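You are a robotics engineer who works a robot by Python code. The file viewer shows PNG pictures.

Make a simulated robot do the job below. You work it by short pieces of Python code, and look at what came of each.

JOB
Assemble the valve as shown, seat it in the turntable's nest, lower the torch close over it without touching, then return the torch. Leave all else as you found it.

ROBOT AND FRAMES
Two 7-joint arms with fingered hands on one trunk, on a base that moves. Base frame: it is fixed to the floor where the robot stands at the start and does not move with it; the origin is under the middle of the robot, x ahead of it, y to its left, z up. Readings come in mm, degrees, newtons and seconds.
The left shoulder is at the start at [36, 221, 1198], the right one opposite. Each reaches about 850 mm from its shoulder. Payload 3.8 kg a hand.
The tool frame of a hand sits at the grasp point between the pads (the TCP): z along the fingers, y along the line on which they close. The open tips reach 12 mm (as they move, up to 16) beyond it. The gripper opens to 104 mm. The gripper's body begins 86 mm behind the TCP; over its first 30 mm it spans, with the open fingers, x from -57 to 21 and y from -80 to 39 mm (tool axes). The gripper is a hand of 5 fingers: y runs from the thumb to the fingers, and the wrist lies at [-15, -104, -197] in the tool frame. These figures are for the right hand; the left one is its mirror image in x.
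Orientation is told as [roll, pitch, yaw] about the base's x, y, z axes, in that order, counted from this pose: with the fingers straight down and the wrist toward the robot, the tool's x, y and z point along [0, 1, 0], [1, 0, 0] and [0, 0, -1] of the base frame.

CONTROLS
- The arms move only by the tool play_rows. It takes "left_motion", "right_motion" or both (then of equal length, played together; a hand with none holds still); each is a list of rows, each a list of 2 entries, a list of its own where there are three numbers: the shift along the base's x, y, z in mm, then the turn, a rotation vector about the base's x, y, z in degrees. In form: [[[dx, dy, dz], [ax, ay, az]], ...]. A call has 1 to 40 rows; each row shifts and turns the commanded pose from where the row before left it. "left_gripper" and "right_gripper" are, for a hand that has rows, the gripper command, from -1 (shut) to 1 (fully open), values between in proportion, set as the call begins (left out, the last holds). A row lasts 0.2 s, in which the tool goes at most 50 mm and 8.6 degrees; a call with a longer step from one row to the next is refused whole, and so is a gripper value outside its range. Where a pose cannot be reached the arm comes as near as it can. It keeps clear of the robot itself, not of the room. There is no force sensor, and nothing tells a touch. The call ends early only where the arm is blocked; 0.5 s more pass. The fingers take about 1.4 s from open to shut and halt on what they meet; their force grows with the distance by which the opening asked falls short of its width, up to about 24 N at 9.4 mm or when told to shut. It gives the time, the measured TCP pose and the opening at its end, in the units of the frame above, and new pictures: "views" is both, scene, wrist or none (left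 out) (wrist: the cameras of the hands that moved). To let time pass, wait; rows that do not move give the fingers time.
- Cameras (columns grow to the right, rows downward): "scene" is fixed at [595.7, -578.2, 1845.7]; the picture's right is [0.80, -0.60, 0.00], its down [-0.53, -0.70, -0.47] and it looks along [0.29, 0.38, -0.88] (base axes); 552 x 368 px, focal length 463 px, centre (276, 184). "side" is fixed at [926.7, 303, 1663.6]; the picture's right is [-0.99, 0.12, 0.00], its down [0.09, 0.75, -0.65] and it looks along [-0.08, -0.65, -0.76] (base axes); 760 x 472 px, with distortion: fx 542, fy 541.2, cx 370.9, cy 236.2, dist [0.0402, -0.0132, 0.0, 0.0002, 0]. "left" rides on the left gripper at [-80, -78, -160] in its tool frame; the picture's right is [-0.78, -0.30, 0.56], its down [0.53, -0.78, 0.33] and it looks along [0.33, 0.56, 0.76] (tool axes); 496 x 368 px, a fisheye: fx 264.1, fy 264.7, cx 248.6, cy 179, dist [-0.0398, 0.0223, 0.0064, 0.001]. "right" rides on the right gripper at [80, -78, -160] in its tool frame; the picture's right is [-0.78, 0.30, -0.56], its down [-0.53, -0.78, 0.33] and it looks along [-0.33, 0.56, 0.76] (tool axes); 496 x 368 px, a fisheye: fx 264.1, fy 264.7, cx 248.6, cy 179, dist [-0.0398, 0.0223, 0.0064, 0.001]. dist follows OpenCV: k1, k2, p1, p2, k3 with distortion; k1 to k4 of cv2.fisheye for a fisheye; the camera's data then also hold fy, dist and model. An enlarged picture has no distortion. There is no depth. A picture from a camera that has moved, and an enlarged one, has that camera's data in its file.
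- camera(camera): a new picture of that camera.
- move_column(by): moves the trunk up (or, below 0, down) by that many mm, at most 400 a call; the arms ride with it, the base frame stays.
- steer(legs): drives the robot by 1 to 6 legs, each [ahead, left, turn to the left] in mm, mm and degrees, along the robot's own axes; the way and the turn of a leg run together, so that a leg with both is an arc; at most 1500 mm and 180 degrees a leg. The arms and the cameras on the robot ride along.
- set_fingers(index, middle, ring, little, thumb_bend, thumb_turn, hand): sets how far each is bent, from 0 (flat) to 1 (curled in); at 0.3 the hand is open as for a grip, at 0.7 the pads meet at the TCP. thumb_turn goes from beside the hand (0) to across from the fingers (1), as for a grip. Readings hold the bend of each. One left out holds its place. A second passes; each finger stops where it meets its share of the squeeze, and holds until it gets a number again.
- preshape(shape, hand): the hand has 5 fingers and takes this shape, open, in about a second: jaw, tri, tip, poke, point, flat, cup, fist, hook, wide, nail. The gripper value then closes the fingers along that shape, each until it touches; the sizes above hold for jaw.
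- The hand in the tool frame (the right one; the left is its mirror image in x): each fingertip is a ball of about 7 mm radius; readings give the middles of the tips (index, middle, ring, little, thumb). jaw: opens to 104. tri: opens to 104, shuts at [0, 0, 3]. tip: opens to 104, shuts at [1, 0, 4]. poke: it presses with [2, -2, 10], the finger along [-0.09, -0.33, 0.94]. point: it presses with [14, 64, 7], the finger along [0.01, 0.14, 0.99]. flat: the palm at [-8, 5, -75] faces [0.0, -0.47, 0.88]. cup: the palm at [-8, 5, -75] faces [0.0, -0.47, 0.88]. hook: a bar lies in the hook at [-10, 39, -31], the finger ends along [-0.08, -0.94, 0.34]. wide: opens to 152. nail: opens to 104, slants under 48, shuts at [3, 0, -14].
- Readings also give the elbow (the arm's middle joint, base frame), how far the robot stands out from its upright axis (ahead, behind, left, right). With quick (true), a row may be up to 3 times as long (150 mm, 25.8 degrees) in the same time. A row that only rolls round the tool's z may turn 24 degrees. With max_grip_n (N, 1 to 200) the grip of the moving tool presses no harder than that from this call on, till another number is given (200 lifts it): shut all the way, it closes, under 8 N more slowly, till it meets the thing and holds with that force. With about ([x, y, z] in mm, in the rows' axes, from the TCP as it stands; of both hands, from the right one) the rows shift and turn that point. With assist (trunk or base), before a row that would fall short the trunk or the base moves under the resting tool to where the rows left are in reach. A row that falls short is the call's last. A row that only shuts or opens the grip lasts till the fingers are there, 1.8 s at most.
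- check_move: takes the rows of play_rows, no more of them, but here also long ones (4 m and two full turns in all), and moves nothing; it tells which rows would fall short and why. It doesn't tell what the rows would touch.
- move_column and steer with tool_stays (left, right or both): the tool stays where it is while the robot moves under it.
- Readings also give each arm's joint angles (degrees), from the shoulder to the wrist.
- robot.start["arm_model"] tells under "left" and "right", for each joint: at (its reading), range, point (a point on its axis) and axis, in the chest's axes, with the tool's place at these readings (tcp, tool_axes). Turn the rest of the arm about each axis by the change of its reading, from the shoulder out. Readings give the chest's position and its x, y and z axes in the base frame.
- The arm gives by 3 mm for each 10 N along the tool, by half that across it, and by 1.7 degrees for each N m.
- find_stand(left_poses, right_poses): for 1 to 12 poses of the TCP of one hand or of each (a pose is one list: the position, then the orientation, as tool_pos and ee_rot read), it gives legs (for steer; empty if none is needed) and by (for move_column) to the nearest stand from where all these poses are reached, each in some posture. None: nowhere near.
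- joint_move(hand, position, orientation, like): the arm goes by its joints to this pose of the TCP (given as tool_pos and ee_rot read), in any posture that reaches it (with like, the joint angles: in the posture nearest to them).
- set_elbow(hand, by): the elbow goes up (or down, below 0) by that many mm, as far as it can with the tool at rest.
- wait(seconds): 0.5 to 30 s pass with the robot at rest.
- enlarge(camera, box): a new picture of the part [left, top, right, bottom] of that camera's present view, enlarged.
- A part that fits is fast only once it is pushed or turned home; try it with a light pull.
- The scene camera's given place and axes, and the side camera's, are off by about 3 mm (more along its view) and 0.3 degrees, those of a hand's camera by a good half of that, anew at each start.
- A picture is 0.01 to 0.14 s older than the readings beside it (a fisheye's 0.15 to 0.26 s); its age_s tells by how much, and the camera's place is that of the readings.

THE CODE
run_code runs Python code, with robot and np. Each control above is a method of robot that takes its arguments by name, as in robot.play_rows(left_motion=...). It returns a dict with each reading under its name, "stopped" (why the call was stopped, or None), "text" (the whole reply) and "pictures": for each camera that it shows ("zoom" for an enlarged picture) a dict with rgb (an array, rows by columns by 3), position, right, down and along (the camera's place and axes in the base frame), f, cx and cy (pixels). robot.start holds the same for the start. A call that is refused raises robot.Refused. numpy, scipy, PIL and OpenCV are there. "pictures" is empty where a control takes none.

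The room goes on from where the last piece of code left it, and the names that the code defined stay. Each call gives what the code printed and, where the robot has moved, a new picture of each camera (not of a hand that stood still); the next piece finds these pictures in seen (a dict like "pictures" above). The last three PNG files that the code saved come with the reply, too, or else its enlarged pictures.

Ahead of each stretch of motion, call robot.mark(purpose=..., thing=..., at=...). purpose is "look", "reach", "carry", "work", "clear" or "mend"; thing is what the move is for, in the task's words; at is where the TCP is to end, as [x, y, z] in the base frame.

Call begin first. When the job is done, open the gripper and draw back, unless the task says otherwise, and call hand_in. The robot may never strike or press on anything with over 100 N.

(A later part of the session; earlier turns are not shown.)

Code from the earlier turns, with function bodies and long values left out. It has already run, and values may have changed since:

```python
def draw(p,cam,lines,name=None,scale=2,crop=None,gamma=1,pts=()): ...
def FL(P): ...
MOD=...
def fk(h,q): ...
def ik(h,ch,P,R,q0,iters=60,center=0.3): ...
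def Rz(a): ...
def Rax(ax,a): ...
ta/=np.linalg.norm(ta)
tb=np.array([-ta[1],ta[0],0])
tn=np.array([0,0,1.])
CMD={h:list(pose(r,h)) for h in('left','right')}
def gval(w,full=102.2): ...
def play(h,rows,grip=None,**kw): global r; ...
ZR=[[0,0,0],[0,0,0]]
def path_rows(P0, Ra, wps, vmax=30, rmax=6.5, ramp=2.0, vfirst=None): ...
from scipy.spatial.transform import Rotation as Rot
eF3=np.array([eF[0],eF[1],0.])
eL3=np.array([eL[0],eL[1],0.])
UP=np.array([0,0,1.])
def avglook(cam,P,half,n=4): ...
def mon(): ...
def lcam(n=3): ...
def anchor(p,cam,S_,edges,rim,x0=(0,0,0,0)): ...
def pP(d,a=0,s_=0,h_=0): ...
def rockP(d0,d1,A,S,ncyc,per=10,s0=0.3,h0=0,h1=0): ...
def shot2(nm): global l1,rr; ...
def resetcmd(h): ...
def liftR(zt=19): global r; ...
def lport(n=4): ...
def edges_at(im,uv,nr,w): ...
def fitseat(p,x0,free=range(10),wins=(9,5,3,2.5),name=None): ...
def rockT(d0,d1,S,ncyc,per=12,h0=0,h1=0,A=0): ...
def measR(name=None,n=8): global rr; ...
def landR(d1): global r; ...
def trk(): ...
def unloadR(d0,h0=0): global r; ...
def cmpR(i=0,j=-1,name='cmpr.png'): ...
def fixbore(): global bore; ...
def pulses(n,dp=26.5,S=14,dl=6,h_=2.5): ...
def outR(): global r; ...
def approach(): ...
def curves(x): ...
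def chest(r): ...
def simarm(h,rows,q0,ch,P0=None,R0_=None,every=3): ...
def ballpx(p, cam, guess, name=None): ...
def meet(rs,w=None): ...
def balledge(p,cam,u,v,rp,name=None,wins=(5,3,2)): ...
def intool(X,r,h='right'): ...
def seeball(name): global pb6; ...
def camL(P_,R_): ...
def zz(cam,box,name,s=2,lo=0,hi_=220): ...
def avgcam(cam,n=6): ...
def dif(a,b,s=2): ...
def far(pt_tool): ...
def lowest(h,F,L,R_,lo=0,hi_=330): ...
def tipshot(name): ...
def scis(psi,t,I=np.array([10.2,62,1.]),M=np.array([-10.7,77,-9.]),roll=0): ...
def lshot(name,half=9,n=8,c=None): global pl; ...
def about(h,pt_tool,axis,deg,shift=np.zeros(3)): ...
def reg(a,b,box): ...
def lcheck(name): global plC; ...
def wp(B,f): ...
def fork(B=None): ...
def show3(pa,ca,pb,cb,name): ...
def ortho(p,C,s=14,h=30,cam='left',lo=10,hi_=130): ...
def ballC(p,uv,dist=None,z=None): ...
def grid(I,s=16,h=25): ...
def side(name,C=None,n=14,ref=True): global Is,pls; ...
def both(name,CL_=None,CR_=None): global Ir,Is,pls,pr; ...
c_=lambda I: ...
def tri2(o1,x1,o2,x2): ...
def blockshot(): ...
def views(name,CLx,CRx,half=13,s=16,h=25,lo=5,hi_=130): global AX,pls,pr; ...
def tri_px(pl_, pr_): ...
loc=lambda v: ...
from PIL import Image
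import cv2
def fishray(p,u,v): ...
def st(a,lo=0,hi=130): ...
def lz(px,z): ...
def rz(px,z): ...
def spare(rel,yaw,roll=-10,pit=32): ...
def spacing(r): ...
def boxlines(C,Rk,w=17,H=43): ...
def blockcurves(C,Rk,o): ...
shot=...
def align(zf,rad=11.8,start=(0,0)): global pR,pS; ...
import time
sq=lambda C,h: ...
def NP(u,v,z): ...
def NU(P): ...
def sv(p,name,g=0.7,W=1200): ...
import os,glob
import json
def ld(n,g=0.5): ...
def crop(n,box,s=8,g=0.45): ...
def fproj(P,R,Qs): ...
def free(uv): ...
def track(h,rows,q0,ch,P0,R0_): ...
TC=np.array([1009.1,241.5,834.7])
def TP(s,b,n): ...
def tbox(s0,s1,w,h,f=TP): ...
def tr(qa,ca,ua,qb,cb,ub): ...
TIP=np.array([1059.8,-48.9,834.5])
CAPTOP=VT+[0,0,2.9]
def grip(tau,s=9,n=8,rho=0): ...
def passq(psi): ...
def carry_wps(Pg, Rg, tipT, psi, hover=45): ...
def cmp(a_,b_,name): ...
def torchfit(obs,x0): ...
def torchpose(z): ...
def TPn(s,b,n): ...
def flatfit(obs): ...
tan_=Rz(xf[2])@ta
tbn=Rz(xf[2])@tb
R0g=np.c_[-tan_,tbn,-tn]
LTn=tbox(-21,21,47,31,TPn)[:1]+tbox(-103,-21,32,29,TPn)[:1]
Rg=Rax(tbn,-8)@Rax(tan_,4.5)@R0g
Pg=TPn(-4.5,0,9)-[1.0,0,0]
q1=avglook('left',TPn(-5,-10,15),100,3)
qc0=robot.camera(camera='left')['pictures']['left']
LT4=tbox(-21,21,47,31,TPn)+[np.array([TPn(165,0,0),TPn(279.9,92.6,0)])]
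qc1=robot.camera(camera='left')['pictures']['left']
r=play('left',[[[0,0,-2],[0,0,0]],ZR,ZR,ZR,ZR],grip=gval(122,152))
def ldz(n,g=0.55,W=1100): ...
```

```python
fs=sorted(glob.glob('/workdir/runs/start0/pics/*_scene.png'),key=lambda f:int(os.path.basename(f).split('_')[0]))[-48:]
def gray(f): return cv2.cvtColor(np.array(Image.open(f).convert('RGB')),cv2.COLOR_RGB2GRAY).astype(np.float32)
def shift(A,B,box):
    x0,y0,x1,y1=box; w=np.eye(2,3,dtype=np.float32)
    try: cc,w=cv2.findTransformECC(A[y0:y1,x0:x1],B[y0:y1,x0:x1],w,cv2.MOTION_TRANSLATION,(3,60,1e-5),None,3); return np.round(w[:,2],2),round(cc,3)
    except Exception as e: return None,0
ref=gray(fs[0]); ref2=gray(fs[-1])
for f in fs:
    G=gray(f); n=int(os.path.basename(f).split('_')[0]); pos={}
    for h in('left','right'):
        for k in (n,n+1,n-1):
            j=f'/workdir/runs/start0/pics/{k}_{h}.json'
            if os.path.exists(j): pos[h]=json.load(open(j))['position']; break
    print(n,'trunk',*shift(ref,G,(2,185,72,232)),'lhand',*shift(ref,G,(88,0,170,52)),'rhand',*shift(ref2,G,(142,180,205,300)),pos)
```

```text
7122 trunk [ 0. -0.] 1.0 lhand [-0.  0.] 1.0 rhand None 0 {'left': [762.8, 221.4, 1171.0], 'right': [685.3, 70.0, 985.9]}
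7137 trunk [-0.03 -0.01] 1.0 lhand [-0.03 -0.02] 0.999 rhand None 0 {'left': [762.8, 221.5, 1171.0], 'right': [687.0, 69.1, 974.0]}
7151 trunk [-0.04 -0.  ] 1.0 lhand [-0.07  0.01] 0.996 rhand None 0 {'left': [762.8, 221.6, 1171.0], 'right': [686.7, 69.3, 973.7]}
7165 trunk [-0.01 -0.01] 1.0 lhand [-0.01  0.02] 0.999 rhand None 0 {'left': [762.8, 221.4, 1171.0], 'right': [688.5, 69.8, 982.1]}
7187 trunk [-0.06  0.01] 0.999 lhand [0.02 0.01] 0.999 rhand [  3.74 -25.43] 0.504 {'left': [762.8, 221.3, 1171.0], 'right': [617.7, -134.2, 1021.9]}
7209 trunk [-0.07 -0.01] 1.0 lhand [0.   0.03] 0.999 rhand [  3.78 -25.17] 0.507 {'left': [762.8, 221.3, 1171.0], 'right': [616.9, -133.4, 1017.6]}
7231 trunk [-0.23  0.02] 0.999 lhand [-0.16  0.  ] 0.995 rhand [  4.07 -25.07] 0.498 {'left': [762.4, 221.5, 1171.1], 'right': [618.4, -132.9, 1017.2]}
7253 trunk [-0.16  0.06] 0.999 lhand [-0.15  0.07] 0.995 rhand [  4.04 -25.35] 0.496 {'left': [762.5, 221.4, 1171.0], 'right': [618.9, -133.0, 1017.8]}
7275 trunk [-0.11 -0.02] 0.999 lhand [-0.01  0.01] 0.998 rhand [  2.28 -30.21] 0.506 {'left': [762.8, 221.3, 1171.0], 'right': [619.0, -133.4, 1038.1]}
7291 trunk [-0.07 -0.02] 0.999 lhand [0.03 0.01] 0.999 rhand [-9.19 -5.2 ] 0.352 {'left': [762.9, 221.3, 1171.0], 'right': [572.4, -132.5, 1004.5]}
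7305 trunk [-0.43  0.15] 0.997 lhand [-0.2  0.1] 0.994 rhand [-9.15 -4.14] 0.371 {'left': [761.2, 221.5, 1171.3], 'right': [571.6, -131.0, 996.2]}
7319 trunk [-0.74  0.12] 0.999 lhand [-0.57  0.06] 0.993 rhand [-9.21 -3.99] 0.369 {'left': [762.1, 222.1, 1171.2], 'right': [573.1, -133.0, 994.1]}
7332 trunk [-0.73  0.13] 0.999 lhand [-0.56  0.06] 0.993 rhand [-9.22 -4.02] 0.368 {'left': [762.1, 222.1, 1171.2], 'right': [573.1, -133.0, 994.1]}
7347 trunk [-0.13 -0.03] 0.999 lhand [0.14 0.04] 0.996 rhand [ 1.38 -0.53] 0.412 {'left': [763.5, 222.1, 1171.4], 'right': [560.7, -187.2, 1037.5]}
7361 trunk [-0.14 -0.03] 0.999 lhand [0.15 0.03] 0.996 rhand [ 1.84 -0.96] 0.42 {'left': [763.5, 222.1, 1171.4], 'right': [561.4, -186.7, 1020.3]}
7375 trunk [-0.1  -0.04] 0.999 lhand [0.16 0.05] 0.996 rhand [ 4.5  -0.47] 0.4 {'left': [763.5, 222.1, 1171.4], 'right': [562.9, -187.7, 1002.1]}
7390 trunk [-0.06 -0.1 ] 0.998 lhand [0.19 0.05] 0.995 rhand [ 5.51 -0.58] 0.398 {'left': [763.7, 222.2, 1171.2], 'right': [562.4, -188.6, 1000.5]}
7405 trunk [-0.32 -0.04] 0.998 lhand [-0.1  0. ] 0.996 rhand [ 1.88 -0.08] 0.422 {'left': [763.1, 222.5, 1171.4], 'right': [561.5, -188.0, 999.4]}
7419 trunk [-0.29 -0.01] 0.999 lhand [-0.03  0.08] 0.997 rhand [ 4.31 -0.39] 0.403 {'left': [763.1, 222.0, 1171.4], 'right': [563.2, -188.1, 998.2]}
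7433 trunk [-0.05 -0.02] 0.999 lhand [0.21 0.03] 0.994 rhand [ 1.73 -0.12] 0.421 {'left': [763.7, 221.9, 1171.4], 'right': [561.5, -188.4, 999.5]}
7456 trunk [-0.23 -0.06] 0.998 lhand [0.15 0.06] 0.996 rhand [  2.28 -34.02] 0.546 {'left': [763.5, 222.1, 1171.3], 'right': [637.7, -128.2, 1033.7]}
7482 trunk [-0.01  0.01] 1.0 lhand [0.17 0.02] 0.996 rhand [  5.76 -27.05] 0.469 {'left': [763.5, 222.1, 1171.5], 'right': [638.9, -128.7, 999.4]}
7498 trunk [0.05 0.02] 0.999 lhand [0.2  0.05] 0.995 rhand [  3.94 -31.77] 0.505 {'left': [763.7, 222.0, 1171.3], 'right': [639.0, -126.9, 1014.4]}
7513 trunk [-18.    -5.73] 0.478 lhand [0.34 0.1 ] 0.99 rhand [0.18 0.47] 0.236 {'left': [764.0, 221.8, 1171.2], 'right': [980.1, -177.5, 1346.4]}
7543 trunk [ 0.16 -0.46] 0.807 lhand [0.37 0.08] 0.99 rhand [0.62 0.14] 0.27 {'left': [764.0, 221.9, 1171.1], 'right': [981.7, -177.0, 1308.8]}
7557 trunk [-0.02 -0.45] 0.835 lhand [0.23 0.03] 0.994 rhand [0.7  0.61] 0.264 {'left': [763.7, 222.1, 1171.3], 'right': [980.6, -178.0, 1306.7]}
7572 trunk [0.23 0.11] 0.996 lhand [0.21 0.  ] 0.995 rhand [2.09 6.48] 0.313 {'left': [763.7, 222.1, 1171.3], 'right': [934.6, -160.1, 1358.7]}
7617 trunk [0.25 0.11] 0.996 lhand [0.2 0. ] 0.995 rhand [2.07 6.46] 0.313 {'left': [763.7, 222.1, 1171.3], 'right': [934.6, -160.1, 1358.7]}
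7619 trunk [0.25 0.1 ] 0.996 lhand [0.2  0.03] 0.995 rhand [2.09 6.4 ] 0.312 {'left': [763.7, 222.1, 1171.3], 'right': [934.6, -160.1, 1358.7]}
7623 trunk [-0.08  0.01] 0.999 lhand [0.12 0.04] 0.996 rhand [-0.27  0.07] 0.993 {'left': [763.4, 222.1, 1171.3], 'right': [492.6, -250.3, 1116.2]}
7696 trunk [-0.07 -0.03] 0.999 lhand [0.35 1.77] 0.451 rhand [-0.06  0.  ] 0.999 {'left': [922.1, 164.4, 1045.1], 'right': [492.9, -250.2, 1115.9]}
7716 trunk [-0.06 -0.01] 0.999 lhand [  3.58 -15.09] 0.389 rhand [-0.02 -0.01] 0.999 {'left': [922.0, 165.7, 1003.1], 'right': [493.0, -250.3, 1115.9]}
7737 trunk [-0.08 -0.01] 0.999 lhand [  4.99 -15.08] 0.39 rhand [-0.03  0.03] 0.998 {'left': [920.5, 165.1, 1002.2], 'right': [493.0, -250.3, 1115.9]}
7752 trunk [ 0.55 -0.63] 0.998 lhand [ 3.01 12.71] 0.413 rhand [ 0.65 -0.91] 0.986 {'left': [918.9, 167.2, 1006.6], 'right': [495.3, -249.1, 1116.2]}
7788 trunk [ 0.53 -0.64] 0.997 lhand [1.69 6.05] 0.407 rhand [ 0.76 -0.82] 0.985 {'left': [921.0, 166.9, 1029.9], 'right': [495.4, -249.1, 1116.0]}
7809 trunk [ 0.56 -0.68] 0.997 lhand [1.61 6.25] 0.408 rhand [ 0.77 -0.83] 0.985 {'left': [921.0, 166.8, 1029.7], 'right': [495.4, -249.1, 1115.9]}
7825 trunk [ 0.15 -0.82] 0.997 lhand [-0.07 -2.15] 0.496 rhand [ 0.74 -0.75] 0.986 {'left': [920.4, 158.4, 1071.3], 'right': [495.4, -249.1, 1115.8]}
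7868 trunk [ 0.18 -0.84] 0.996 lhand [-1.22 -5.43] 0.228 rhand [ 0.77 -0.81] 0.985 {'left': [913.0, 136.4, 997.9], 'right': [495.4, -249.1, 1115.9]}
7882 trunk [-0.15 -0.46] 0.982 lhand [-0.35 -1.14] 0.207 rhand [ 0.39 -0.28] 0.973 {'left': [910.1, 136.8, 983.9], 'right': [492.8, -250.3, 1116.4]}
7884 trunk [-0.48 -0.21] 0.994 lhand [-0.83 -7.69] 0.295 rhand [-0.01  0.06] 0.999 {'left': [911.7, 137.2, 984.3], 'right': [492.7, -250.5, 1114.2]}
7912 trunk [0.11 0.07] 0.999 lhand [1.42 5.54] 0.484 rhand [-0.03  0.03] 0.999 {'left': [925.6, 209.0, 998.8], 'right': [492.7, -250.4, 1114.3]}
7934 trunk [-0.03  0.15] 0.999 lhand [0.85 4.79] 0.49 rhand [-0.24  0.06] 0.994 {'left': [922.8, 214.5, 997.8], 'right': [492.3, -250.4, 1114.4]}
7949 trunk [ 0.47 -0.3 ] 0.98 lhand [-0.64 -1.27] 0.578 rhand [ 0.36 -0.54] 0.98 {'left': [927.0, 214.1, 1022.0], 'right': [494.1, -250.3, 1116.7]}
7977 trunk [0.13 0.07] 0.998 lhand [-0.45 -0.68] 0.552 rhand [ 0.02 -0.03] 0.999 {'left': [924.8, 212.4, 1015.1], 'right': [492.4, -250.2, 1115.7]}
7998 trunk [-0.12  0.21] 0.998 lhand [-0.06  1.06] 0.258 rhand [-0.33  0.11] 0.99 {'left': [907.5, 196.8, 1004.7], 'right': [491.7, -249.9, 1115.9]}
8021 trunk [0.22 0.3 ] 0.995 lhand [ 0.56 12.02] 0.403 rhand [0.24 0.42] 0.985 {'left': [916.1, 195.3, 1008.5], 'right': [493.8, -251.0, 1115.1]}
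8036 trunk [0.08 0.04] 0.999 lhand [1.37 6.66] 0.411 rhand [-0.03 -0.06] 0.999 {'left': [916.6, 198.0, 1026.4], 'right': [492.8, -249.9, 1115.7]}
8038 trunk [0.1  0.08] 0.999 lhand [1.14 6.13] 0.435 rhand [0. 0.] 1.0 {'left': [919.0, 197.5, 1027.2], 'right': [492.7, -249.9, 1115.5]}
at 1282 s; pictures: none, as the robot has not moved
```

```python
ch0=chest(r); Pb_=np.array([*r['robot x, y, heading'][:2],0]); hd_=r['robot x, y, heading'][2]; print(FL(Pb_),hd_,FL(ch0[0]))
def stand(dF,dL,dz,dh=0):
    Rr=Rz(dh); return (Pb_+dF*eF3+dL*eL3+Rr@(ch0[0]-Pb_)+[0,0,dz],Rr@ch0[1])
for h in('left','right'): print(h,MOD[h]['rng'].tolist(),'shoulder',np.round(FL(fk(h,np.zeros(7))[2][1]@ch0[1].T+ch0[0])))
pts=fk('left',np.array([0,20,0,2,0,0,0.]))[2]; print('upper',np.linalg.norm(pts[3]-pts[1]),'fore',np.linalg.norm(pts[5]-pts[3]))
R0t=np.c_[-ta,tb,-tn]
def grips(tL=-12,rL=0,tR=20,rR=0,sL=-127,sR=40):
    return {'left':(sL*ta-9*tn,Rax(tb,tL)@Rax(ta,rL)@R0t),'right':(sR*ta+7*tb-13*tn,Rax(tb,tR)@Rax(ta,rR)@R0t)}
def hands(G,C,Q): return {h:(C+Q@G[h][0],Q@G[h][1]) for h in G}
def passC(Q,gap=15): return CAPTOP+[0,0,gap]-Q@(TIP-TC)
G=grips(); C0,Q0=TC+[0,0,0],Rz(7)
seedR=np.array([45,20,-40,60,0,-50,40.]); seedL=np.array([25,50,-35,70,40,-40,25.])
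for dL in (100,150,200,250,300):
    for dz in (-150,-75,0,60):
        c=stand(0,dL,dz); H=hands(G,C0,Q0); o=[]
        for h,sd in(('left',seedL),('right',seedR)):
            q,err,mg,pts=ik(h,c,*H[h],sd,iters=40,center=0.1); o.append(f'{h} err {err:.0f} mg {mg:.0f} {np.round(q).astype(int)} elbz {pts[3][2]:.0f}')
        print('pick',dL,dz,*o)
```

```text
[312.08 176.4    0.  ] -21.3 [ 285.4   171.69 1323.4 ]
left [[-66.0, 170.0], [-23.0, 147.0], [-147.0, 147.0], [2.0, 144.0], [-164.0, 164.0], [-115.0, 115.0], [-172.0, 172.0]] shoulder [ 322.  393. 1323.]
right [[-66.0, 170.0], [-23.0, 147.0], [-147.0, 147.0], [2.0, 144.0], [-164.0, 164.0], [-115.0, 115.0], [-172.0, 172.0]] shoulder [ 328.  -49. 1323.]
upper 293.5192728766126 fore 329.3807141527623
pick 100 -150 left err 0 mg 49 [ 10  72 -21  95  57 -44  42] elbz 1079 right err 1373 mg 0 [ 129  114   77    2  164 -115 -172] elbz 1089
pick 100 -75 left err 0 mg 58 [ 10  63 -25  86  51 -38  39] elbz 1112 right err 64 mg 3 [ 57 -20 -76  27  39 -31  48] elbz 1107
pick 100 0 left err 0 mg 71 [ 13  54 -30  73  49 -31  33] elbz 1149 right err 131 mg 7 [ 52 -16 -89  25  33 -23  62] elbz 1153
pick 100 60 left err 0 mg 57 [ 17  46 -35  59  54 -23  23] elbz 1186 right err 181 mg 8 [  49  -15 -102   19   30  -18   74] elbz 1195
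pick 150 -150 left err 0 mg 42 [ 11  68 -22 102  48 -49  51] elbz 1062 right err 0 mg 3 [ 60 -20 -59  33  38 -44  35] elbz 1050
pick 150 -75 left err 0 mg 51 [ 10  60 -26  93  41 -43  49] elbz 1099 right err 134 mg 0 [ 62 -23 -58   2  51 -25  16] elbz 1139
pick 150 0 left err 0 mg 63 [ 11  52 -29  81  37 -35  45] elbz 1138 right err 48 mg 3 [  57  -20 -104   21   62  -17   50] elbz 1170
pick 150 60 left err 0 mg 65 [ 14  44 -33  67  37 -27  39] elbz 1174 right err 94 mg 3 [  53  -20 -122   14   67   -9   60] elbz 1207
pick 200 -150 left err 0 mg 37 [ 13  63 -24 107  40 -56  57] elbz 1040 right err 0 mg 15 [ 53  -8 -56  52  35 -51  35] elbz 1013
pick 200 -75 left err 0 mg 46 [ 10  56 -27  98  33 -48  55] elbz 1081 right err 0 mg 9 [ 52 -14 -57  34  38 -38  28] elbz 1087
pick 200 0 left err 0 mg 58 [ 10  48 -30  86  27 -40  53] elbz 1123 right err 25 mg 6 [ 56 -17 -97  21  73 -18  31] elbz 1167
pick 200 60 left err 0 mg 64 [ 12  41 -32  73  25 -32  49] elbz 1160 right err 50 mg 5 [  54  -18 -117   17   82   -9   41] elbz 1213
pick 250 -150 left err 0 mg 34 [ 16  57 -27 110  33 -62  61] elbz 1016 right err 0 mg 22 [ 48  -1 -51  63  35 -55  32] elbz 990
pick 250 -75 left err 0 mg 43 [ 12  51 -29 101  25 -54  60] elbz 1061 right err 0 mg 19 [ 46  -4 -54  50  36 -43  27] elbz 1058
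pick 250 0 left err 0 mg 55 [ 10  43 -31  89  19 -45  58] elbz 1107 right err 0 mg 6 [ 50 -17 -51  16  50 -26   5] elbz 1161
pick 250 60 left err 0 mg 59 [ 11  36 -32  77  16 -36  56] elbz 1148 right err 33 mg 10 [ 51 -13 -97  18  83 -12  17] elbz 1203
pick 300 -150 left err 0 mg 32 [ 19  50 -31 112  26 -68  64] elbz 992 right err 0 mg 29 [ 44   6 -48  71  37 -58  28] elbz 975
pick 300 -75 left err 0 mg 41 [ 13  45 -32 103  19 -59  63] elbz 1040 right err 0 mg 27 [ 42   4 -50  60  37 -46  24] elbz 1041
pick 300 0 left err 0 mg 53 [ 11  38 -33  91  12 -49  62] elbz 1091 right err 0 mg 21 [ 43  -2 -53  40  45 -33  14] elbz 1121
pick 300 60 left err 0 mg 55 [ 11  32 -34  79   8 -40  61] elbz 1135 right err 20 mg 15 [ 48  -8 -80  19  84 -17  -2] elbz 1196
at 1282 s; pictures: none, as the robot has not moved
```

```python
def segd(p1,q1,p2,q2):
    t=np.linspace(0,1,9)[:,None]; A=p1+t*(q1-p1); d=q2-p2; L=d@d
    s=np.clip(((A-p2)@d)/L,0,1)[:,None] if L>1e-9 else 0; return np.linalg.norm(A-(p2+s*d),axis=1).min()
def caps(h,pts,P,R):
    m=1 if h=='right' else -1; T=lambda x,y,z:P+R@[m*x,y,z]
    return [('up',pts[1],pts[3],60),('fore',pts[3],pts[5],42),('wr',pts[5],T(-15,-50,-125),45),('palm',T(-15,-45,-120),T(-15,15,-85),40),('cam',T(80,-78,-160),T(30,-85,-165),24)]
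def armgap(HL,ptsL,HR,ptsR):
    A=caps('left',ptsL,*HL); B=caps('right',ptsR,*HR)
    return min((segd(a_[1],a_[2],b_[1],b_[2])-a_[3]-b_[3],a_[0],b_[0]) for a_ in A for b_ in B)
seedPL=np.array([100,-4,-46,49,88,-63,-140.]); 
# find the right arm's branch at the pass by tracking from the pick
def relpath(G,cA,CA,QA,cB,CB,QB,n=14,bulge=(0,0,0)):
    # torch poses between pick and pass, in the frame of stand B
    Rr=cB[1]@cA[1].T; CA2=cB[0]+Rr@(CA-cA[0]); QA2=Rr@QA; out=[]
    rv=Rot.from_matrix(QB@QA2.T).as_rotvec()
    if rv[2]>0: rv=rv*(1-2*np.pi/np.linalg.norm(rv))
    for t in np.linspace(0,1,n):
        u=np.clip((t-0.12)/0.88,0,1); C=CA2+(CB-CA2)*np.array([u,u,0])+[0,0,(CB-CA2)[2]*(1-(1-t)**1.6)]+np.sin(np.pi*u)*(bulge[0]*eF3+bulge[1]*eL3+bulge[2]*UP)
        out.append((C,Rot.from_rotvec(rv*u).as_matrix()@QA2))
    return out
def evalpath(G,c,poses,qs,verbose=False,iters=8):
    qs=dict(qs); me=0; mm=99; mg_=(999,); 
    for k,(C,Q) in enumerate(poses):
        H=hands(G,C,Q); P={}; o=[]
        for h in H:
            q,err,mg,pts=ik(h,c,*H[h],qs[h],iters=(40 if k==0 else 10+iters),center=0.08); qs[h]=q; P[h]=pts; me=max(me,err); mm=min(mm,mg); o.append(f'{h[0]} e{err:.0f} m{mg:.0f} {np.round(q).astype(int)}')
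        g=armgap(H['left'],P['left'],H['right'],P['right']); mg_=min(mg_,g)
        if verbose: print(k,np.round(FL(C)),*o,'gap',round(g[0]),g[1:])
    return me,mm,mg_,qs
cA=stand(0,290,-75); t0=time.time()
for dF,dL,psi in ((0,0,-45),(40,-60,-40),(40,-100,-22)):
    cB=stand(dF,dL,63); QB=passq(psi); print(dF,dL,psi)
    evalpath(G,cB,relpath(G,cA,C0,Q0,cB,passC(QB,15),QB),{'left':seedL,'right':seedR},True)
print(time.time()-t0)
```

```text
0 0 -45
0 [846. 311. 973.] l e0 m41 [ 13  46 -31 103  20 -58  63] r e0 m25 [ 42   2 -50  58  36 -46  24] gap 54 ('cam', 'cam')
1 [ 846.  311. 1030.] l e0 m34 [ 16  49 -29 110  25 -66  62] r e0 m28 [ 45   5 -50  68  36 -54  29] gap 54 ('cam', 'cam')
2 [ 850.  299. 1084.] l e0 m30 [ 23  50 -30 114  28 -72  57] r e0 m33 [ 44  10 -47  79  34 -57  37] gap 54 ('cam', 'cam')
3 [ 859.  272. 1136.] l e0 m31 [ 37  47 -35 113  28 -77  45] r e0 m38 [ 37  15 -43  93  25 -55  52] gap 54 ('cam', 'cam')
4 [ 868.  245. 1184.] l e0 m34 [ 50  42 -40 110  29 -79  32] r e0 m40 [ 31  17 -38 103  14 -53  66] gap 54 ('cam', 'cam')
5 [ 878.  218. 1229.] l e0 m36 [ 62  36 -45 105  30 -79  19] r e0 m35 [ 24  14 -32 109   0 -51  78] gap 54 ('cam', 'cam')
6 [ 887.  191. 1271.] l e0 m38 [ 72  30 -50  98  33 -77   7] r e0 m31 [ 19   8 -28 112 -16 -50  90] gap 54 ('cam', 'cam')
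7 [ 896.  164. 1310.] l e0 m41 [ 82  23 -54  90  36 -74  -7] r e0 m23 [ 17   0 -26 113 -33 -49 102] gap 54 ('cam', 'cam')
8 [ 906.  137. 1345.] l e0 m39 [ 90  16 -57  80  41 -69 -21] r e0 m16 [ 17  -7 -25 110 -50 -50 118] gap 54 ('cam', 'cam')
9 [ 915.  110. 1376.] l e0 m31 [ 97   8 -59  70  47 -64 -37] r e0 m12 [ 22 -11 -25 104 -64 -56 135] gap 54 ('cam', 'cam')
10 [ 924.   83. 1402.] l e0 m23 [102   0 -61  59  55 -60 -54] r e0 m10 [ 29 -13 -25  96 -73 -67 151] gap 54 ('cam', 'cam')
11 [ 934.   56. 1424.] l e0 m15 [108  -8 -61  46  64 -57 -75] r e0 m6 [ 39 -15 -25  85 -77 -78 166] gap 54 ('cam', 'cam')
12 [ 943.   29. 1440.] l e0 m4 [113 -19 -60  29  73 -56 -98] r e26 m0 [ 50 -21 -18  70 -82 -85 172] gap 54 ('cam', 'cam')
13 [ 952.    2. 1448.] l e96 m0 [ 118  -23  -58    9   84  -56 -124] r e83 m0 [ 64 -23  -8  51 -85 -92 172] gap 54 ('cam', 'cam')
40 -60 -40
0 [886. 251. 973.] l e0 m41 [ 13  46 -31 103  20 -58  63] r e0 m25 [ 42   2 -50  58  36 -46  24] gap 54 ('cam', 'cam')
1 [ 886.  251. 1030.] l e0 m34 [ 16  49 -29 110  25 -66  62] r e0 m28 [ 45   5 -50  68  36 -54  29] gap 54 ('cam', 'cam')
2 [ 888.  242. 1084.] l e0 m30 [ 23  51 -29 114  28 -72  57] r e0 m32 [ 44   9 -48  79  34 -58  37] gap 54 ('cam', 'cam')
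3 [ 895.  220. 1136.] l e0 m30 [ 36  48 -34 114  29 -77  45] r e0 m38 [ 37  15 -43  93  25 -55  52] gap 54 ('cam', 'cam')
4 [ 901.  197. 1184.] l e0 m32 [ 49  44 -39 112  30 -80  32] r e0 m39 [ 31  16 -38 103  14 -54  66] gap 54 ('cam', 'cam')
5 [ 908.  175. 1229.] l e0 m34 [ 61  39 -44 107  32 -81  20] r e0 m35 [ 25  13 -34 109   0 -53  79] gap 54 ('cam', 'cam')
6 [ 915.  153. 1271.] l e0 m35 [ 72  33 -49 101  34 -80   7] r e0 m30 [ 20   7 -31 113 -15 -53  90] gap 54 ('cam', 'cam')
7 [ 921.  131. 1310.] l e0 m37 [ 81  27 -52  94  38 -78  -6] r e0 m23 [ 17   0 -29 114 -32 -52 103] gap 54 ('cam', 'cam')
8 [ 928.  109. 1345.] l e0 m41 [ 89  20 -56  86  42 -74 -19] r e0 m16 [ 17  -7 -29 112 -49 -54 118] gap 54 ('cam', 'cam')
9 [ 934.   87. 1376.] l e0 m37 [ 96  14 -58  79  47 -71 -33] r e0 m12 [ 21 -11 -30 107 -63 -60 135] gap 54 ('cam', 'cam')
10 [ 941.   65. 1402.] l e0 m31 [101   8 -60  71  53 -67 -48] r e0 m9 [ 28 -14 -31  99 -71 -70 150] gap 54 ('cam', 'cam')
11 [ 947.   43. 1424.] l e0 m25 [105   2 -62  63  59 -64 -64] r e0 m6 [ 37 -17 -31  89 -75 -81 164] gap 54 ('cam', 'cam')
12 [ 954.   21. 1440.] l e0 m19 [108  -4 -63  57  66 -63 -81] r e17 m0 [ 46 -22 -25  76 -80 -88 172] gap 54 ('cam', 'cam')
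13 [ 960.   -1. 1448.] l e0 m15 [110  -8 -64  52  72 -63 -97] r e74 m0 [ 58 -23 -19  60 -80 -97 172] gap 54 ('cam', 'cam')
40 -100 -22
0 [886. 211. 973.] l e0 m41 [ 13  46 -31 103  20 -58  63] r e0 m25 [ 42   2 -50  58  36 -46  24] gap 54 ('cam', 'cam')
1 [ 886.  211. 1030.] l e0 m34 [ 16  49 -29 110  25 -66  62] r e0 m28 [ 45   5 -50  68  36 -54  29] gap 54 ('cam', 'cam')
2 [ 890.  203. 1084.] l e0 m31 [ 24  50 -30 113  29 -73  57] r e0 m32 [ 44   9 -47  78  35 -58  36] gap 54 ('cam', 'cam')
3 [ 899.  184. 1136.] l e0 m32 [ 38  47 -35 112  30 -80  45] r e0 m37 [ 39  14 -43  90  30 -56  50] gap 54 ('cam', 'cam')
4 [ 908.  165. 1184.] l e0 m30 [ 52  43 -41 108  31 -85  33] r e0 m38 [ 34  15 -38  98  22 -55  62] gap 54 ('cam', 'cam')
5 [ 917.  146. 1229.] l e0 m28 [ 65  37 -46 102  33 -87  20] r e0 m37 [ 30  14 -34 105  11 -54  75] gap 54 ('cam', 'cam')
6 [ 926.  127. 1271.] l e0 m29 [ 76  30 -51  94  35 -86   8] r e0 m32 [ 26   9 -30 109  -1 -54  86] gap 54 ('cam', 'cam')
7 [ 935.  108. 1310.] l e0 m31 [ 86  23 -55  85  37 -84  -4] r e0 m26 [ 23   3 -28 111 -14 -54  97] gap 54 ('cam', 'cam')
8 [ 945.   89. 1345.] l e0 m35 [ 94  16 -59  76  40 -80 -17] r e0 m19 [ 22  -4 -27 110 -28 -54 110] gap 54 ('cam', 'cam')
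9 [ 954.   70. 1376.] l e0 m31 [101   8 -61  66  44 -76 -30] r e0 m13 [ 24 -10 -27 107 -42 -57 125] gap 54 ('cam', 'cam')
10 [ 963.   51. 1402.] l e0 m24 [106   1 -63  55  48 -72 -44] r e0 m9 [ 28 -14 -28 101 -54 -62 140] gap 54 ('cam', 'cam')
11 [ 972.   32. 1424.] l e0 m16 [110  -7 -65  45  53 -68 -60] r e0 m7 [ 35 -16 -28  93 -61 -70 156] gap 54 ('cam', 'cam')
12 [ 981.   13. 1440.] l e0 m9 [113 -14 -65  34  58 -64 -76] r e0 m2 [ 44 -19 -27  83 -66 -78 170] gap 54 ('cam', 'cam')
13 [ 990.   -6. 1448.] l e0 m3 [115 -20 -66  26  63 -62 -92] r e50 m0 [ 52 -23 -20  70 -73 -82 172] gap 54 ('cam', 'cam')
1.7885394096374512
at 1282 s; pictures: none, as the robot has not moved
```

```python
rng=np.random.default_rng(1); res=[]; t0=time.time()
sR_=[np.array([50,0,-30,80,100,80,20.]),np.array([50,-10,-25,80,-75,-80,150.]),np.array([70,10,-80,80,130,60,30.])]
while time.time()-t0<50:
    dF=rng.uniform(0,60); dL=rng.uniform(-200,120); dh=rng.uniform(-20,20); psi=rng.uniform(-60,20); tL=rng.uniform(-20,-5); tR=rng.uniform(10,25); rL=rng.uniform(-12,12); rR=rng.uniform(-10,10)
    G_=grips(tL,rL,tR,rR); c=stand(dF,dL,63,dh); Q=passq(psi); H=hands(G_,passC(Q,15),Q)
    qa,ea,ma,pa_=ik('left',c,*H['left'],seedPL,iters=26,center=0.15)
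    if ea>1 or ma<10: continue
    for k,sd in enumerate(sR_):
        qb,eb,mb,pb_=ik('right',c,*H['right'],sd,iters=30,center=0.15)
        if eb>1 or mb<8: continue
        g=armgap(H['left'],pa_,H['right'],pb_)
        res.append((min(ma,mb,g[0]/1.5),np.round([dF,dL,dh,psi,tL,rL,tR,rR]).astype(int),qa,qb,g,k))
res.sort(key=lambda x:-x[0]); print(len(res))
for sgn in (1,-1):
    for s_,v,qa,qb,g,k in [x for x in res if np.sign(x[3][5])==sgn][:12]: print(round(s_),v,np.round(qa).astype(int),np.round(qb).astype(int),round(g[0]),g[1:],k)
    print()
```

```text
4
11 [  6 -26   4 -49  -7 -10  20  -8] [ 108  -12  -67   51   71  -49 -103] [ 62 -11 -30  59 112 102  16] 42 ('cam', 'cam') 2
9 [  40 -121   11  -43   -8    8   11   -7] [ 107   -9  -57   50   89  -64 -121] [ 56 -14 -28  73 111 106   3] 31 ('cam', 'cam') 2
9 [ 58  46 -10 -52 -20   6  18  -7] [ 114  -12  -62   40   83  -70 -104] [ 57 -14 -35  69 115 102  10] 78 ('cam', 'cam') 2
9 [  36 -130    1  -29   -8   -7   11   -6] [109  -4 -69  58  56 -61 -83] [ 58 -14 -36  72 127  94   4] 18 ('cam', 'cam') 2
at 1282 s; pictures: none, as the robot has not moved
```

```python
names=['dF','dL','dh','psi','tL','rL','tR','rR','lx','ly']
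lo=np.array([0,-250,-25,-80,-25,-20,0,-6,-1,-1.]); hi=np.array([50,200,25,30,5,20,25,12,1,1.])
def passQ2(psi,lx,ly): return Rz(psi)@Rot.from_rotvec(np.radians([lx,ly,0])).as_matrix()@Rz(-psi)@passq(psi)
def finalpose(v,lean):
    dF,dL,dh,psi,tL,rL,tR,rR,lx,ly=v; n=max(1,np.hypot(lx,ly))
    G_=grips(tL,rL,tR,rR,sL=-127-max(0,tL+12)*0.5,sR=40+max(0,15-tR)*0.6); c=stand(dF,dL,63,dh); Q=passQ2(psi,lx/n*lean,ly/n*lean)
    return G_,c,Q,hands(G_,passC(Q,15),Q)
def score(v,qa,qb,lean):
    G_,c,Q,H=finalpose(v,lean)
    qa,ea,ma,pa_=ik('left',c,*H['left'],qa,iters=16,center=0.2); qb,eb,mb,pb_=ik('right',c,*H['right'],qb,iters=16,center=0.2)
    g=armgap(H['left'],pa_,H['right'],pb_)
    return min(ma,mb,g[0]/1.2)-0.3*(ea+eb),qa,qb,g
def climb(v,qa,qb,lean,T):
    s,qa,qb,g=score(v,qa,qb,lean); t0=time.time(); sg=0.12
    while time.time()-t0<T:
        v2=np.clip(v+rng.normal(size=10)*sg*(hi-lo)*(rng.random(10)<0.5),lo,hi); s2,qa2,qb2,g2_=score(v2,qa,qb,lean)
        if s2>s: v,s,qa,qb,g=v2,s2,qa2,qb2,g2_
        sg=0.12*(1-0.85*(time.time()-t0)/T)
    return s,v,qa,qb,g
v0=np.array([20,-26,4,-45,-10,0,15,0,0,0.]); BEST={}
for lean in (0,12,20):
    for k,sd in enumerate((np.array([62,-11,-30,59,112,102,16.]),np.array([44,-19,-27,83,-66,-78,165.]))):
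        s,v,qa,qb,g=climb(v0,np.array([108,-12,-67,51,71,-49,-103.]),sd,lean,8); BEST[lean,k]=(s,v,qa,qb)
        print('lean',lean,'br',k,round(s,1),dict(zip(names,np.round(v,1).tolist())),np.round(qa).astype(int),np.round(qb).astype(int),round(g[0]),g[1:])
```

```text
lean 0 br 0 10.5 {'dF': 26.0, 'dL': -19.1, 'dh': 5.1, 'psi': -44.2, 'tL': -0.4, 'rL': -14.6, 'tR': 22.1, 'rR': -6.0, 'lx': -0.4, 'ly': 0.2} [113 -12 -80  56  63 -40 -83] [ 53 -13 -22  71 102  96  10] 37 ('cam', 'cam')
lean 0 br 1 3.7 {'dF': 41.0, 'dL': 13.5, 'dh': -1.5, 'psi': -38.3, 'tL': -3.6, 'rL': 0.3, 'tR': 6.8, 'rR': -5.5, 'lx': 0.4, 'ly': -0.4} [ 116  -18  -76   37   82  -49 -102] [ 48 -15 -19  87 -62 -88 168] 5 ('cam', 'cam')
lean 12 br 0 12.0 {'dF': 8.1, 'dL': 26.6, 'dh': 13.2, 'psi': -54.0, 'tL': -4.6, 'rL': -7.9, 'tR': 15.8, 'rR': -1.4, 'lx': 0.3, 'ly': -0.8} [113 -11 -80  72  67 -32 -87] [ 44 -11 -11  85  88  98   9] 25 ('cam', 'cam')
lean 12 br 1 5.1 {'dF': 31.3, 'dL': -24.7, 'dh': 10.9, 'psi': -29.7, 'tL': 2.0, 'rL': -14.5, 'tR': 11.6, 'rR': 1.5, 'lx': -0.8, 'ly': -0.2} [116 -17 -82  49  52 -38 -64] [ 48 -12 -18  85 -73 -90 167] 11 ('cam', 'cam')
lean 20 br 0 20.8 {'dF': 18.2, 'dL': 52.5, 'dh': 9.4, 'psi': -39.3, 'tL': -7.2, 'rL': -2.5, 'tR': 15.7, 'rR': -5.4, 'lx': -0.7, 'ly': -1.0} [111  -2 -77  80  48 -38 -58] [ 35  -2 -23  96  94  83   2] 32 ('cam', 'cam')
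lean 20 br 1 11.9 {'dF': 49.7, 'dL': 48.9, 'dh': 0.1, 'psi': -36.9, 'tL': -7.5, 'rL': 11.1, 'tR': 0.0, 'rR': -6.0, 'lx': -0.2, 'ly': -0.4} [114 -10 -72  53  83 -50 -96] [ 39 -11 -20 102 -61 -85 158] 18 ('cam', 'cam')
at 1282 s; pictures: none, as the robot has not moved
```

```python
names=['dF','dL','dh','psi','tL','rL','tR','rR','lx','ly','yL','yR']
lo=np.array([-20,-250,-6,-80,-25,-20,0,-6,-1,-1.,-10,-10]); hi=np.array([25,200,6,30,5,20,25,12,1,1.,20,20])
def grips(tL=-12,rL=0,tR=20,rR=0,sL=-127,sR=40,yL=0,yR=0):
    return {'left':(sL*ta-9*tn,Rax(ta,rL)@Rz(yL)@Rax(tb,tL)@R0t),'right':(sR*ta+7*tb-13*tn,Rax(ta,rR)@Rz(yR)@Rax(tb,tR)@R0t)}
def finalpose(v,lean):
    dF,dL,dh,psi,tL,rL,tR,rR,lx,ly,yL,yR=v; n=max(1,np.hypot(lx,ly))
    G_=grips(tL,rL,tR,rR,-127-max(0,tL+12)*0.5,40+max(0,15-tR)*0.6+max(0,yR)*0.6,yL,yR); c=stand(dF,dL,63,dh); Q=passQ2(psi,lx/n*lean,ly/n*lean)
    return G_,c,Q,hands(G_,passC(Q,15),Q)
def climb(v,qa,qb,lean,T):
    s,qa,qb,g=score(v,qa,qb,lean); t0=time.time(); sg=0.12; N=len(v)
    while time.time()-t0<T:
        v2=np.clip(v+rng.normal(size=N)*sg*(hi-lo)*(rng.random(N)<0.4),lo,hi); s2,qa2,qb2,g2_=score(v2,qa,qb,lean)
        if s2>s-0.05: v,s,qa,qb,g=v2,s2,qa2,qb2,g2_
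        sg=0.12*(1-0.85*(time.time()-t0)/T)
    return s,v,qa,qb,g
v0=np.array([20,-10,4,-42,-8,-5,18,-3,0,0.,12,15]); BEST={}
for lean in (0,10):
    for k,sd in enumerate((np.array([55,-11,-25,70,105,95,0.]),np.array([44,-15,-22,85,-66,-85,155.]))):
        s,v,qa,qb,g=climb(v0,np.array([110,-10,-72,55,65,-45,-85.]),sd,lean,13); BEST[lean,k]=(s,v,qa,qb)
        print('lean',lean,'br',k,round(s,1),dict(zip(names,np.round(v,1).tolist())),np.round(qa).astype(int),np.round(qb).astype(int),round(g[0]),g[1:])
```

```text
lean 0 br 0 14.8 {'dF': 25.0, 'dL': -16.1, 'dh': 6.0, 'psi': -43.4, 'tL': 5.0, 'rL': -6.1, 'tR': 23.0, 'rR': -6.0, 'lx': 0.3, 'ly': -0.3, 'yL': 20.0, 'yR': 20.0} [107  -8 -78  58  73 -22 -84] [ 48  -8 -25  71  93  90   3] 48 ('cam', 'cam')
lean 0 br 1 12.2 {'dF': 25.0, 'dL': -6.9, 'dh': 5.2, 'psi': -45.0, 'tL': -4.4, 'rL': -13.8, 'tR': 2.4, 'rR': -6.0, 'lx': -0.8, 'ly': -0.8, 'yL': 20.0, 'yR': 20.0} [110 -11 -78  58  59 -30 -65] [ 48 -11 -21  81 -74 -93 160] 39 ('cam', 'cam')
lean 10 br 0 21.5 {'dF': 24.4, 'dL': -18.8, 'dh': 6.0, 'psi': -30.1, 'tL': -0.2, 'rL': 10.1, 'tR': 24.4, 'rR': -6.0, 'lx': -0.7, 'ly': -1.0, 'yL': 19.7, 'yR': 20.0} [106  -1 -73  66  72 -30 -78] [ 40  -2 -30  83  92  79   7] 64 ('cam', 'cam')
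lean 10 br 1 16.2 {'dF': 24.2, 'dL': 18.6, 'dh': 1.9, 'psi': -28.1, 'tL': -6.1, 'rL': 5.0, 'tR': 3.9, 'rR': -0.9, 'lx': -1.0, 'ly': -0.9, 'yL': 17.7, 'yR': 19.5} [111  -7 -75  57  65 -36 -66] [ 41  -7 -25  91 -69 -79 155] 20 ('cam', 'cam')
at 1282 s; pictures: none, as the robot has not moved
```

```python
import time
names=['look','avglook','draw','sv','cmp','shot','tbox','tr','hit','ray','cor','proj','torchfit','flatfit','torchpose','pose','Rof','rpyof','Rz','Rax','Rint','FL','fromFL','ik','fk','chest','simarm','track','ask','stand','grips','hands','passq','passQ2','passC','finalpose','score','climb','armgap','relpath','evalpath','gval','path_rows','play','play2','resetcmd','TP']
from PIL import Image
ps={}
for c in ['scene','side','left','right']:
    ps[c]=robot.camera(camera=c)['pictures'][c]
def up(im,k): return Image.fromarray(im).resize((int(im.shape[1]*k),int(im.shape[0]*k)),Image.LANCZOS)
up(ps['scene']['rgb'],2.2).save('c8_scene.png'); up(ps['side']['rgb'],1.7).save('c8_side.png')
W=Image.new('RGB',(1488,552)); W.paste(up(ps['left']['rgb'],1.5),(0,0)); W.paste(up(ps['right']['rgb'],1.5),(744,0)); W.save('c8_wr.png')
```

```text
at 1282 s; pictures: c8_scene.png, c8_side.png, c8_wr.png
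```

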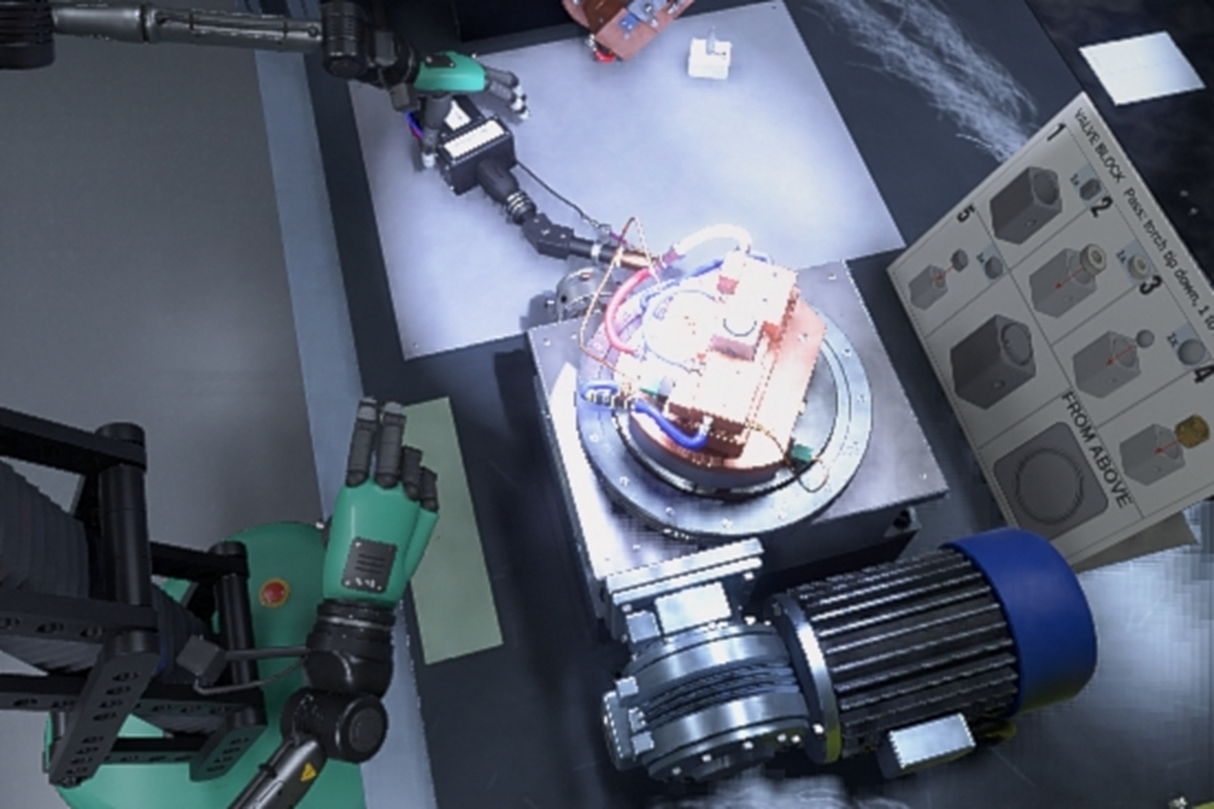

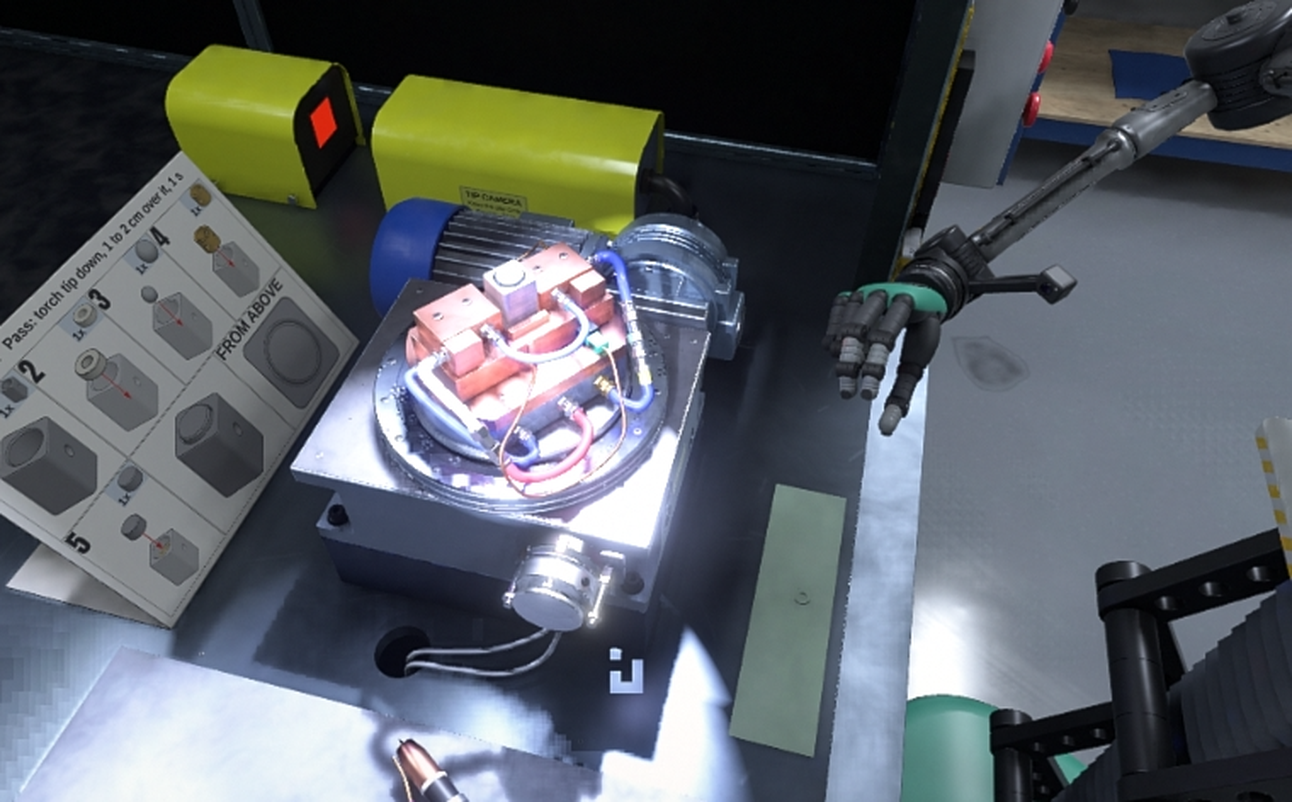

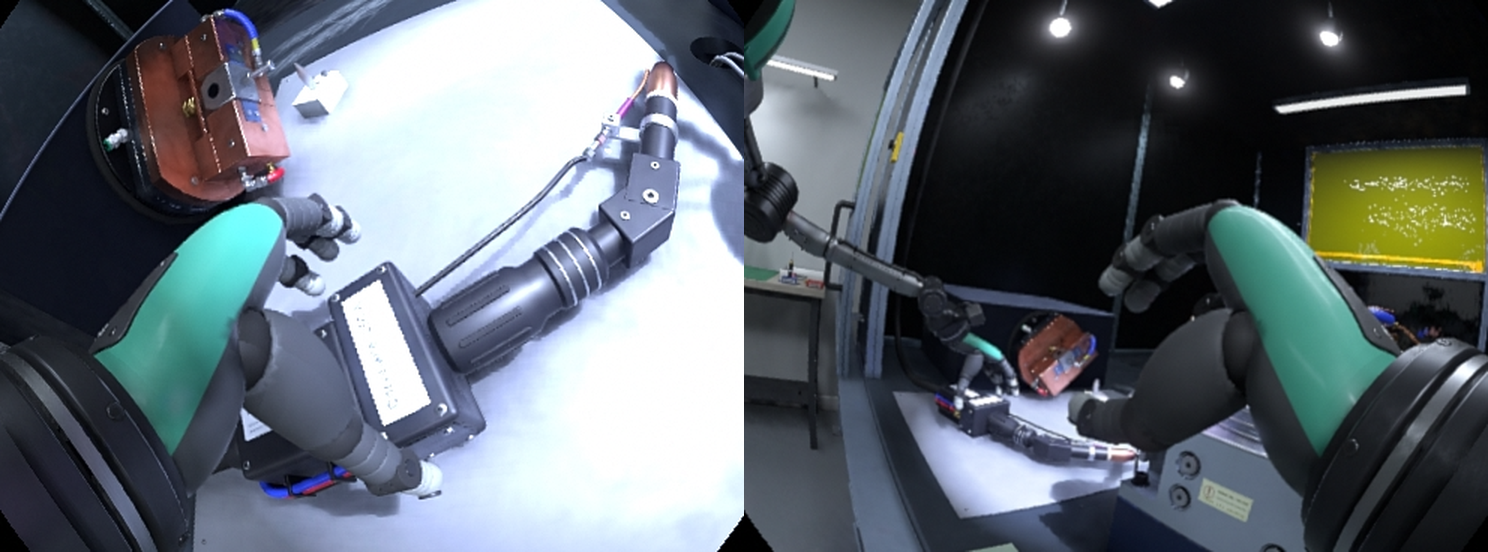

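```python
import shutil,os
print(shutil.which('gcc'),shutil.which('cc'),shutil.which('clang'),shutil.which('tcc'),os.cpu_count())
try:
    import numba; print('numba',numba.__version__)
except Exception as e: print('no numba')
np.set_printoptions(precision=2,suppress=True,linewidth=200)
for h in MOD:
    m=MOD[h]; print(h); print(m['at']); print(m['pt']); print(m['ax']); print(m['tcp']); print(m['R']); print('flange axis in tool',m['R'].T@m['ax'][6], 'wrist in tool', m['R'].T@(m['pt'][5]-m['tcp']), m['R'].T@(m['pt'][6]-m['tcp']))
c=robot.check_move(left_motion=[[[0,0,50],[0,0,0]],[[400,0,0],[0,0,0]]],right_motion=[[[0,0,50],[0,0,0]],[[0,0,10],[0,0,0]]])
print(c.keys()); print(c['text'])
print(eF3,eL3,FL(TC),FL(CAPTOP),FL(ch0[0]))
```

```text
None None None None 2
no numba
left
[ 40.     6.24 -36.45 103.8    3.76 -98.34  37.29]
[[  39.7  152.2    0.2]
 [  39.7  221.2    0.2]
 [  95.7  230.7  -66.5]
 [ 245.8  235.5 -208.3]
 [ 319.9  171.5 -160.1]
 [ 428.3   37.8  -18.3]
 [ 465.2   37.8  -59. ]]
[[ 0.   -1.    0.  ]
 [ 0.77  0.    0.64]
 [-0.64 -0.11  0.76]
 [-0.4  -0.8  -0.45]
 [-0.49  0.6  -0.64]
 [-0.45 -0.8  -0.41]
 [-0.67  0.    0.74]]
[ 550.1   22.8 -205.3]
[[-0.    1.    0.09]
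 [ 1.    0.    0.  ]
 [ 0.    0.09 -1.  ]]
flange axis in tool [ 0.  -0.6 -0.8] wrist in tool [  15.01 -104.47 -197.2 ] [  15.01  -71.38 -153.34]
right
[ -3.98 146.35 -34.04 122.23  57.34   5.82  76.61]
[[  39.7 -152.     0.3]
 [  39.7 -221.     0.3]
 [  44.8 -269.5   73. ]
 [  80.4 -396.6  231.9]
 [ 162.8 -428.1  167.9]
 [ 307.9 -450.2   -0.1]
 [ 344.8 -450.2  -40.8]]
[[ 0.   -1.    0.  ]
 [-1.    0.    0.07]
 [ 0.06 -0.55  0.83]
 [ 0.59  0.69  0.42]
 [ 0.65 -0.1  -0.75]
 [ 0.72 -0.23  0.65]
 [ 0.67 -0.   -0.74]]
[ 429.6 -435.2 -187.1]
[[ 0.    1.    0.09]
 [ 1.    0.   -0.  ]
 [-0.    0.09 -1.  ]]
flange axis in tool [-0.   0.6  0.8] wrist in tool [ -15.02 -104.35 -197.2 ] [ -15.01  -71.27 -153.34]
dict_keys(['stopped', 'text', 'left hand would fall short', 'left fingertips at the last pose, as now bent (base frame)', 'right fingertips at the last pose, as now bent (base frame)', 'pictures'])
left hand would fall short: row 2 (row 2: the arm is stretched; short by 273.0 mm and 0.0 degrees; no clear posture reaches the last pose from here; it does with the base 300.0 mm ahead and 0.0 to the left and the trunk moved by -150.0; with assist the robot looks for a place from which the rows are in reach)
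left fingertips at the last pose, as now bent (base frame): [[1480.0, 236.0, 924.0], [1482.0, 252.0, 920.0], [1480.0, 269.0, 919.0], [1479.0, 288.0, 938.0], [1344.0, 252.0, 913.0]]
right fingertips at the last pose, as now bent (base frame): [[679.0, -152.0, 1178.0], [691.0, -162.0, 1171.0], [653.0, -223.0, 1153.0], [657.0, -235.0, 1150.0], [647.0, -164.0, 1117.0]]
[ 0.93 -0.37  0.  ] [0.37 0.93 0.  ] [845.57 601.34 834.7 ] [ 990.73   91.86 1154.9 ] [ 285.4   171.69 1323.4 ]
at 1282 s; pictures: scene, side
```

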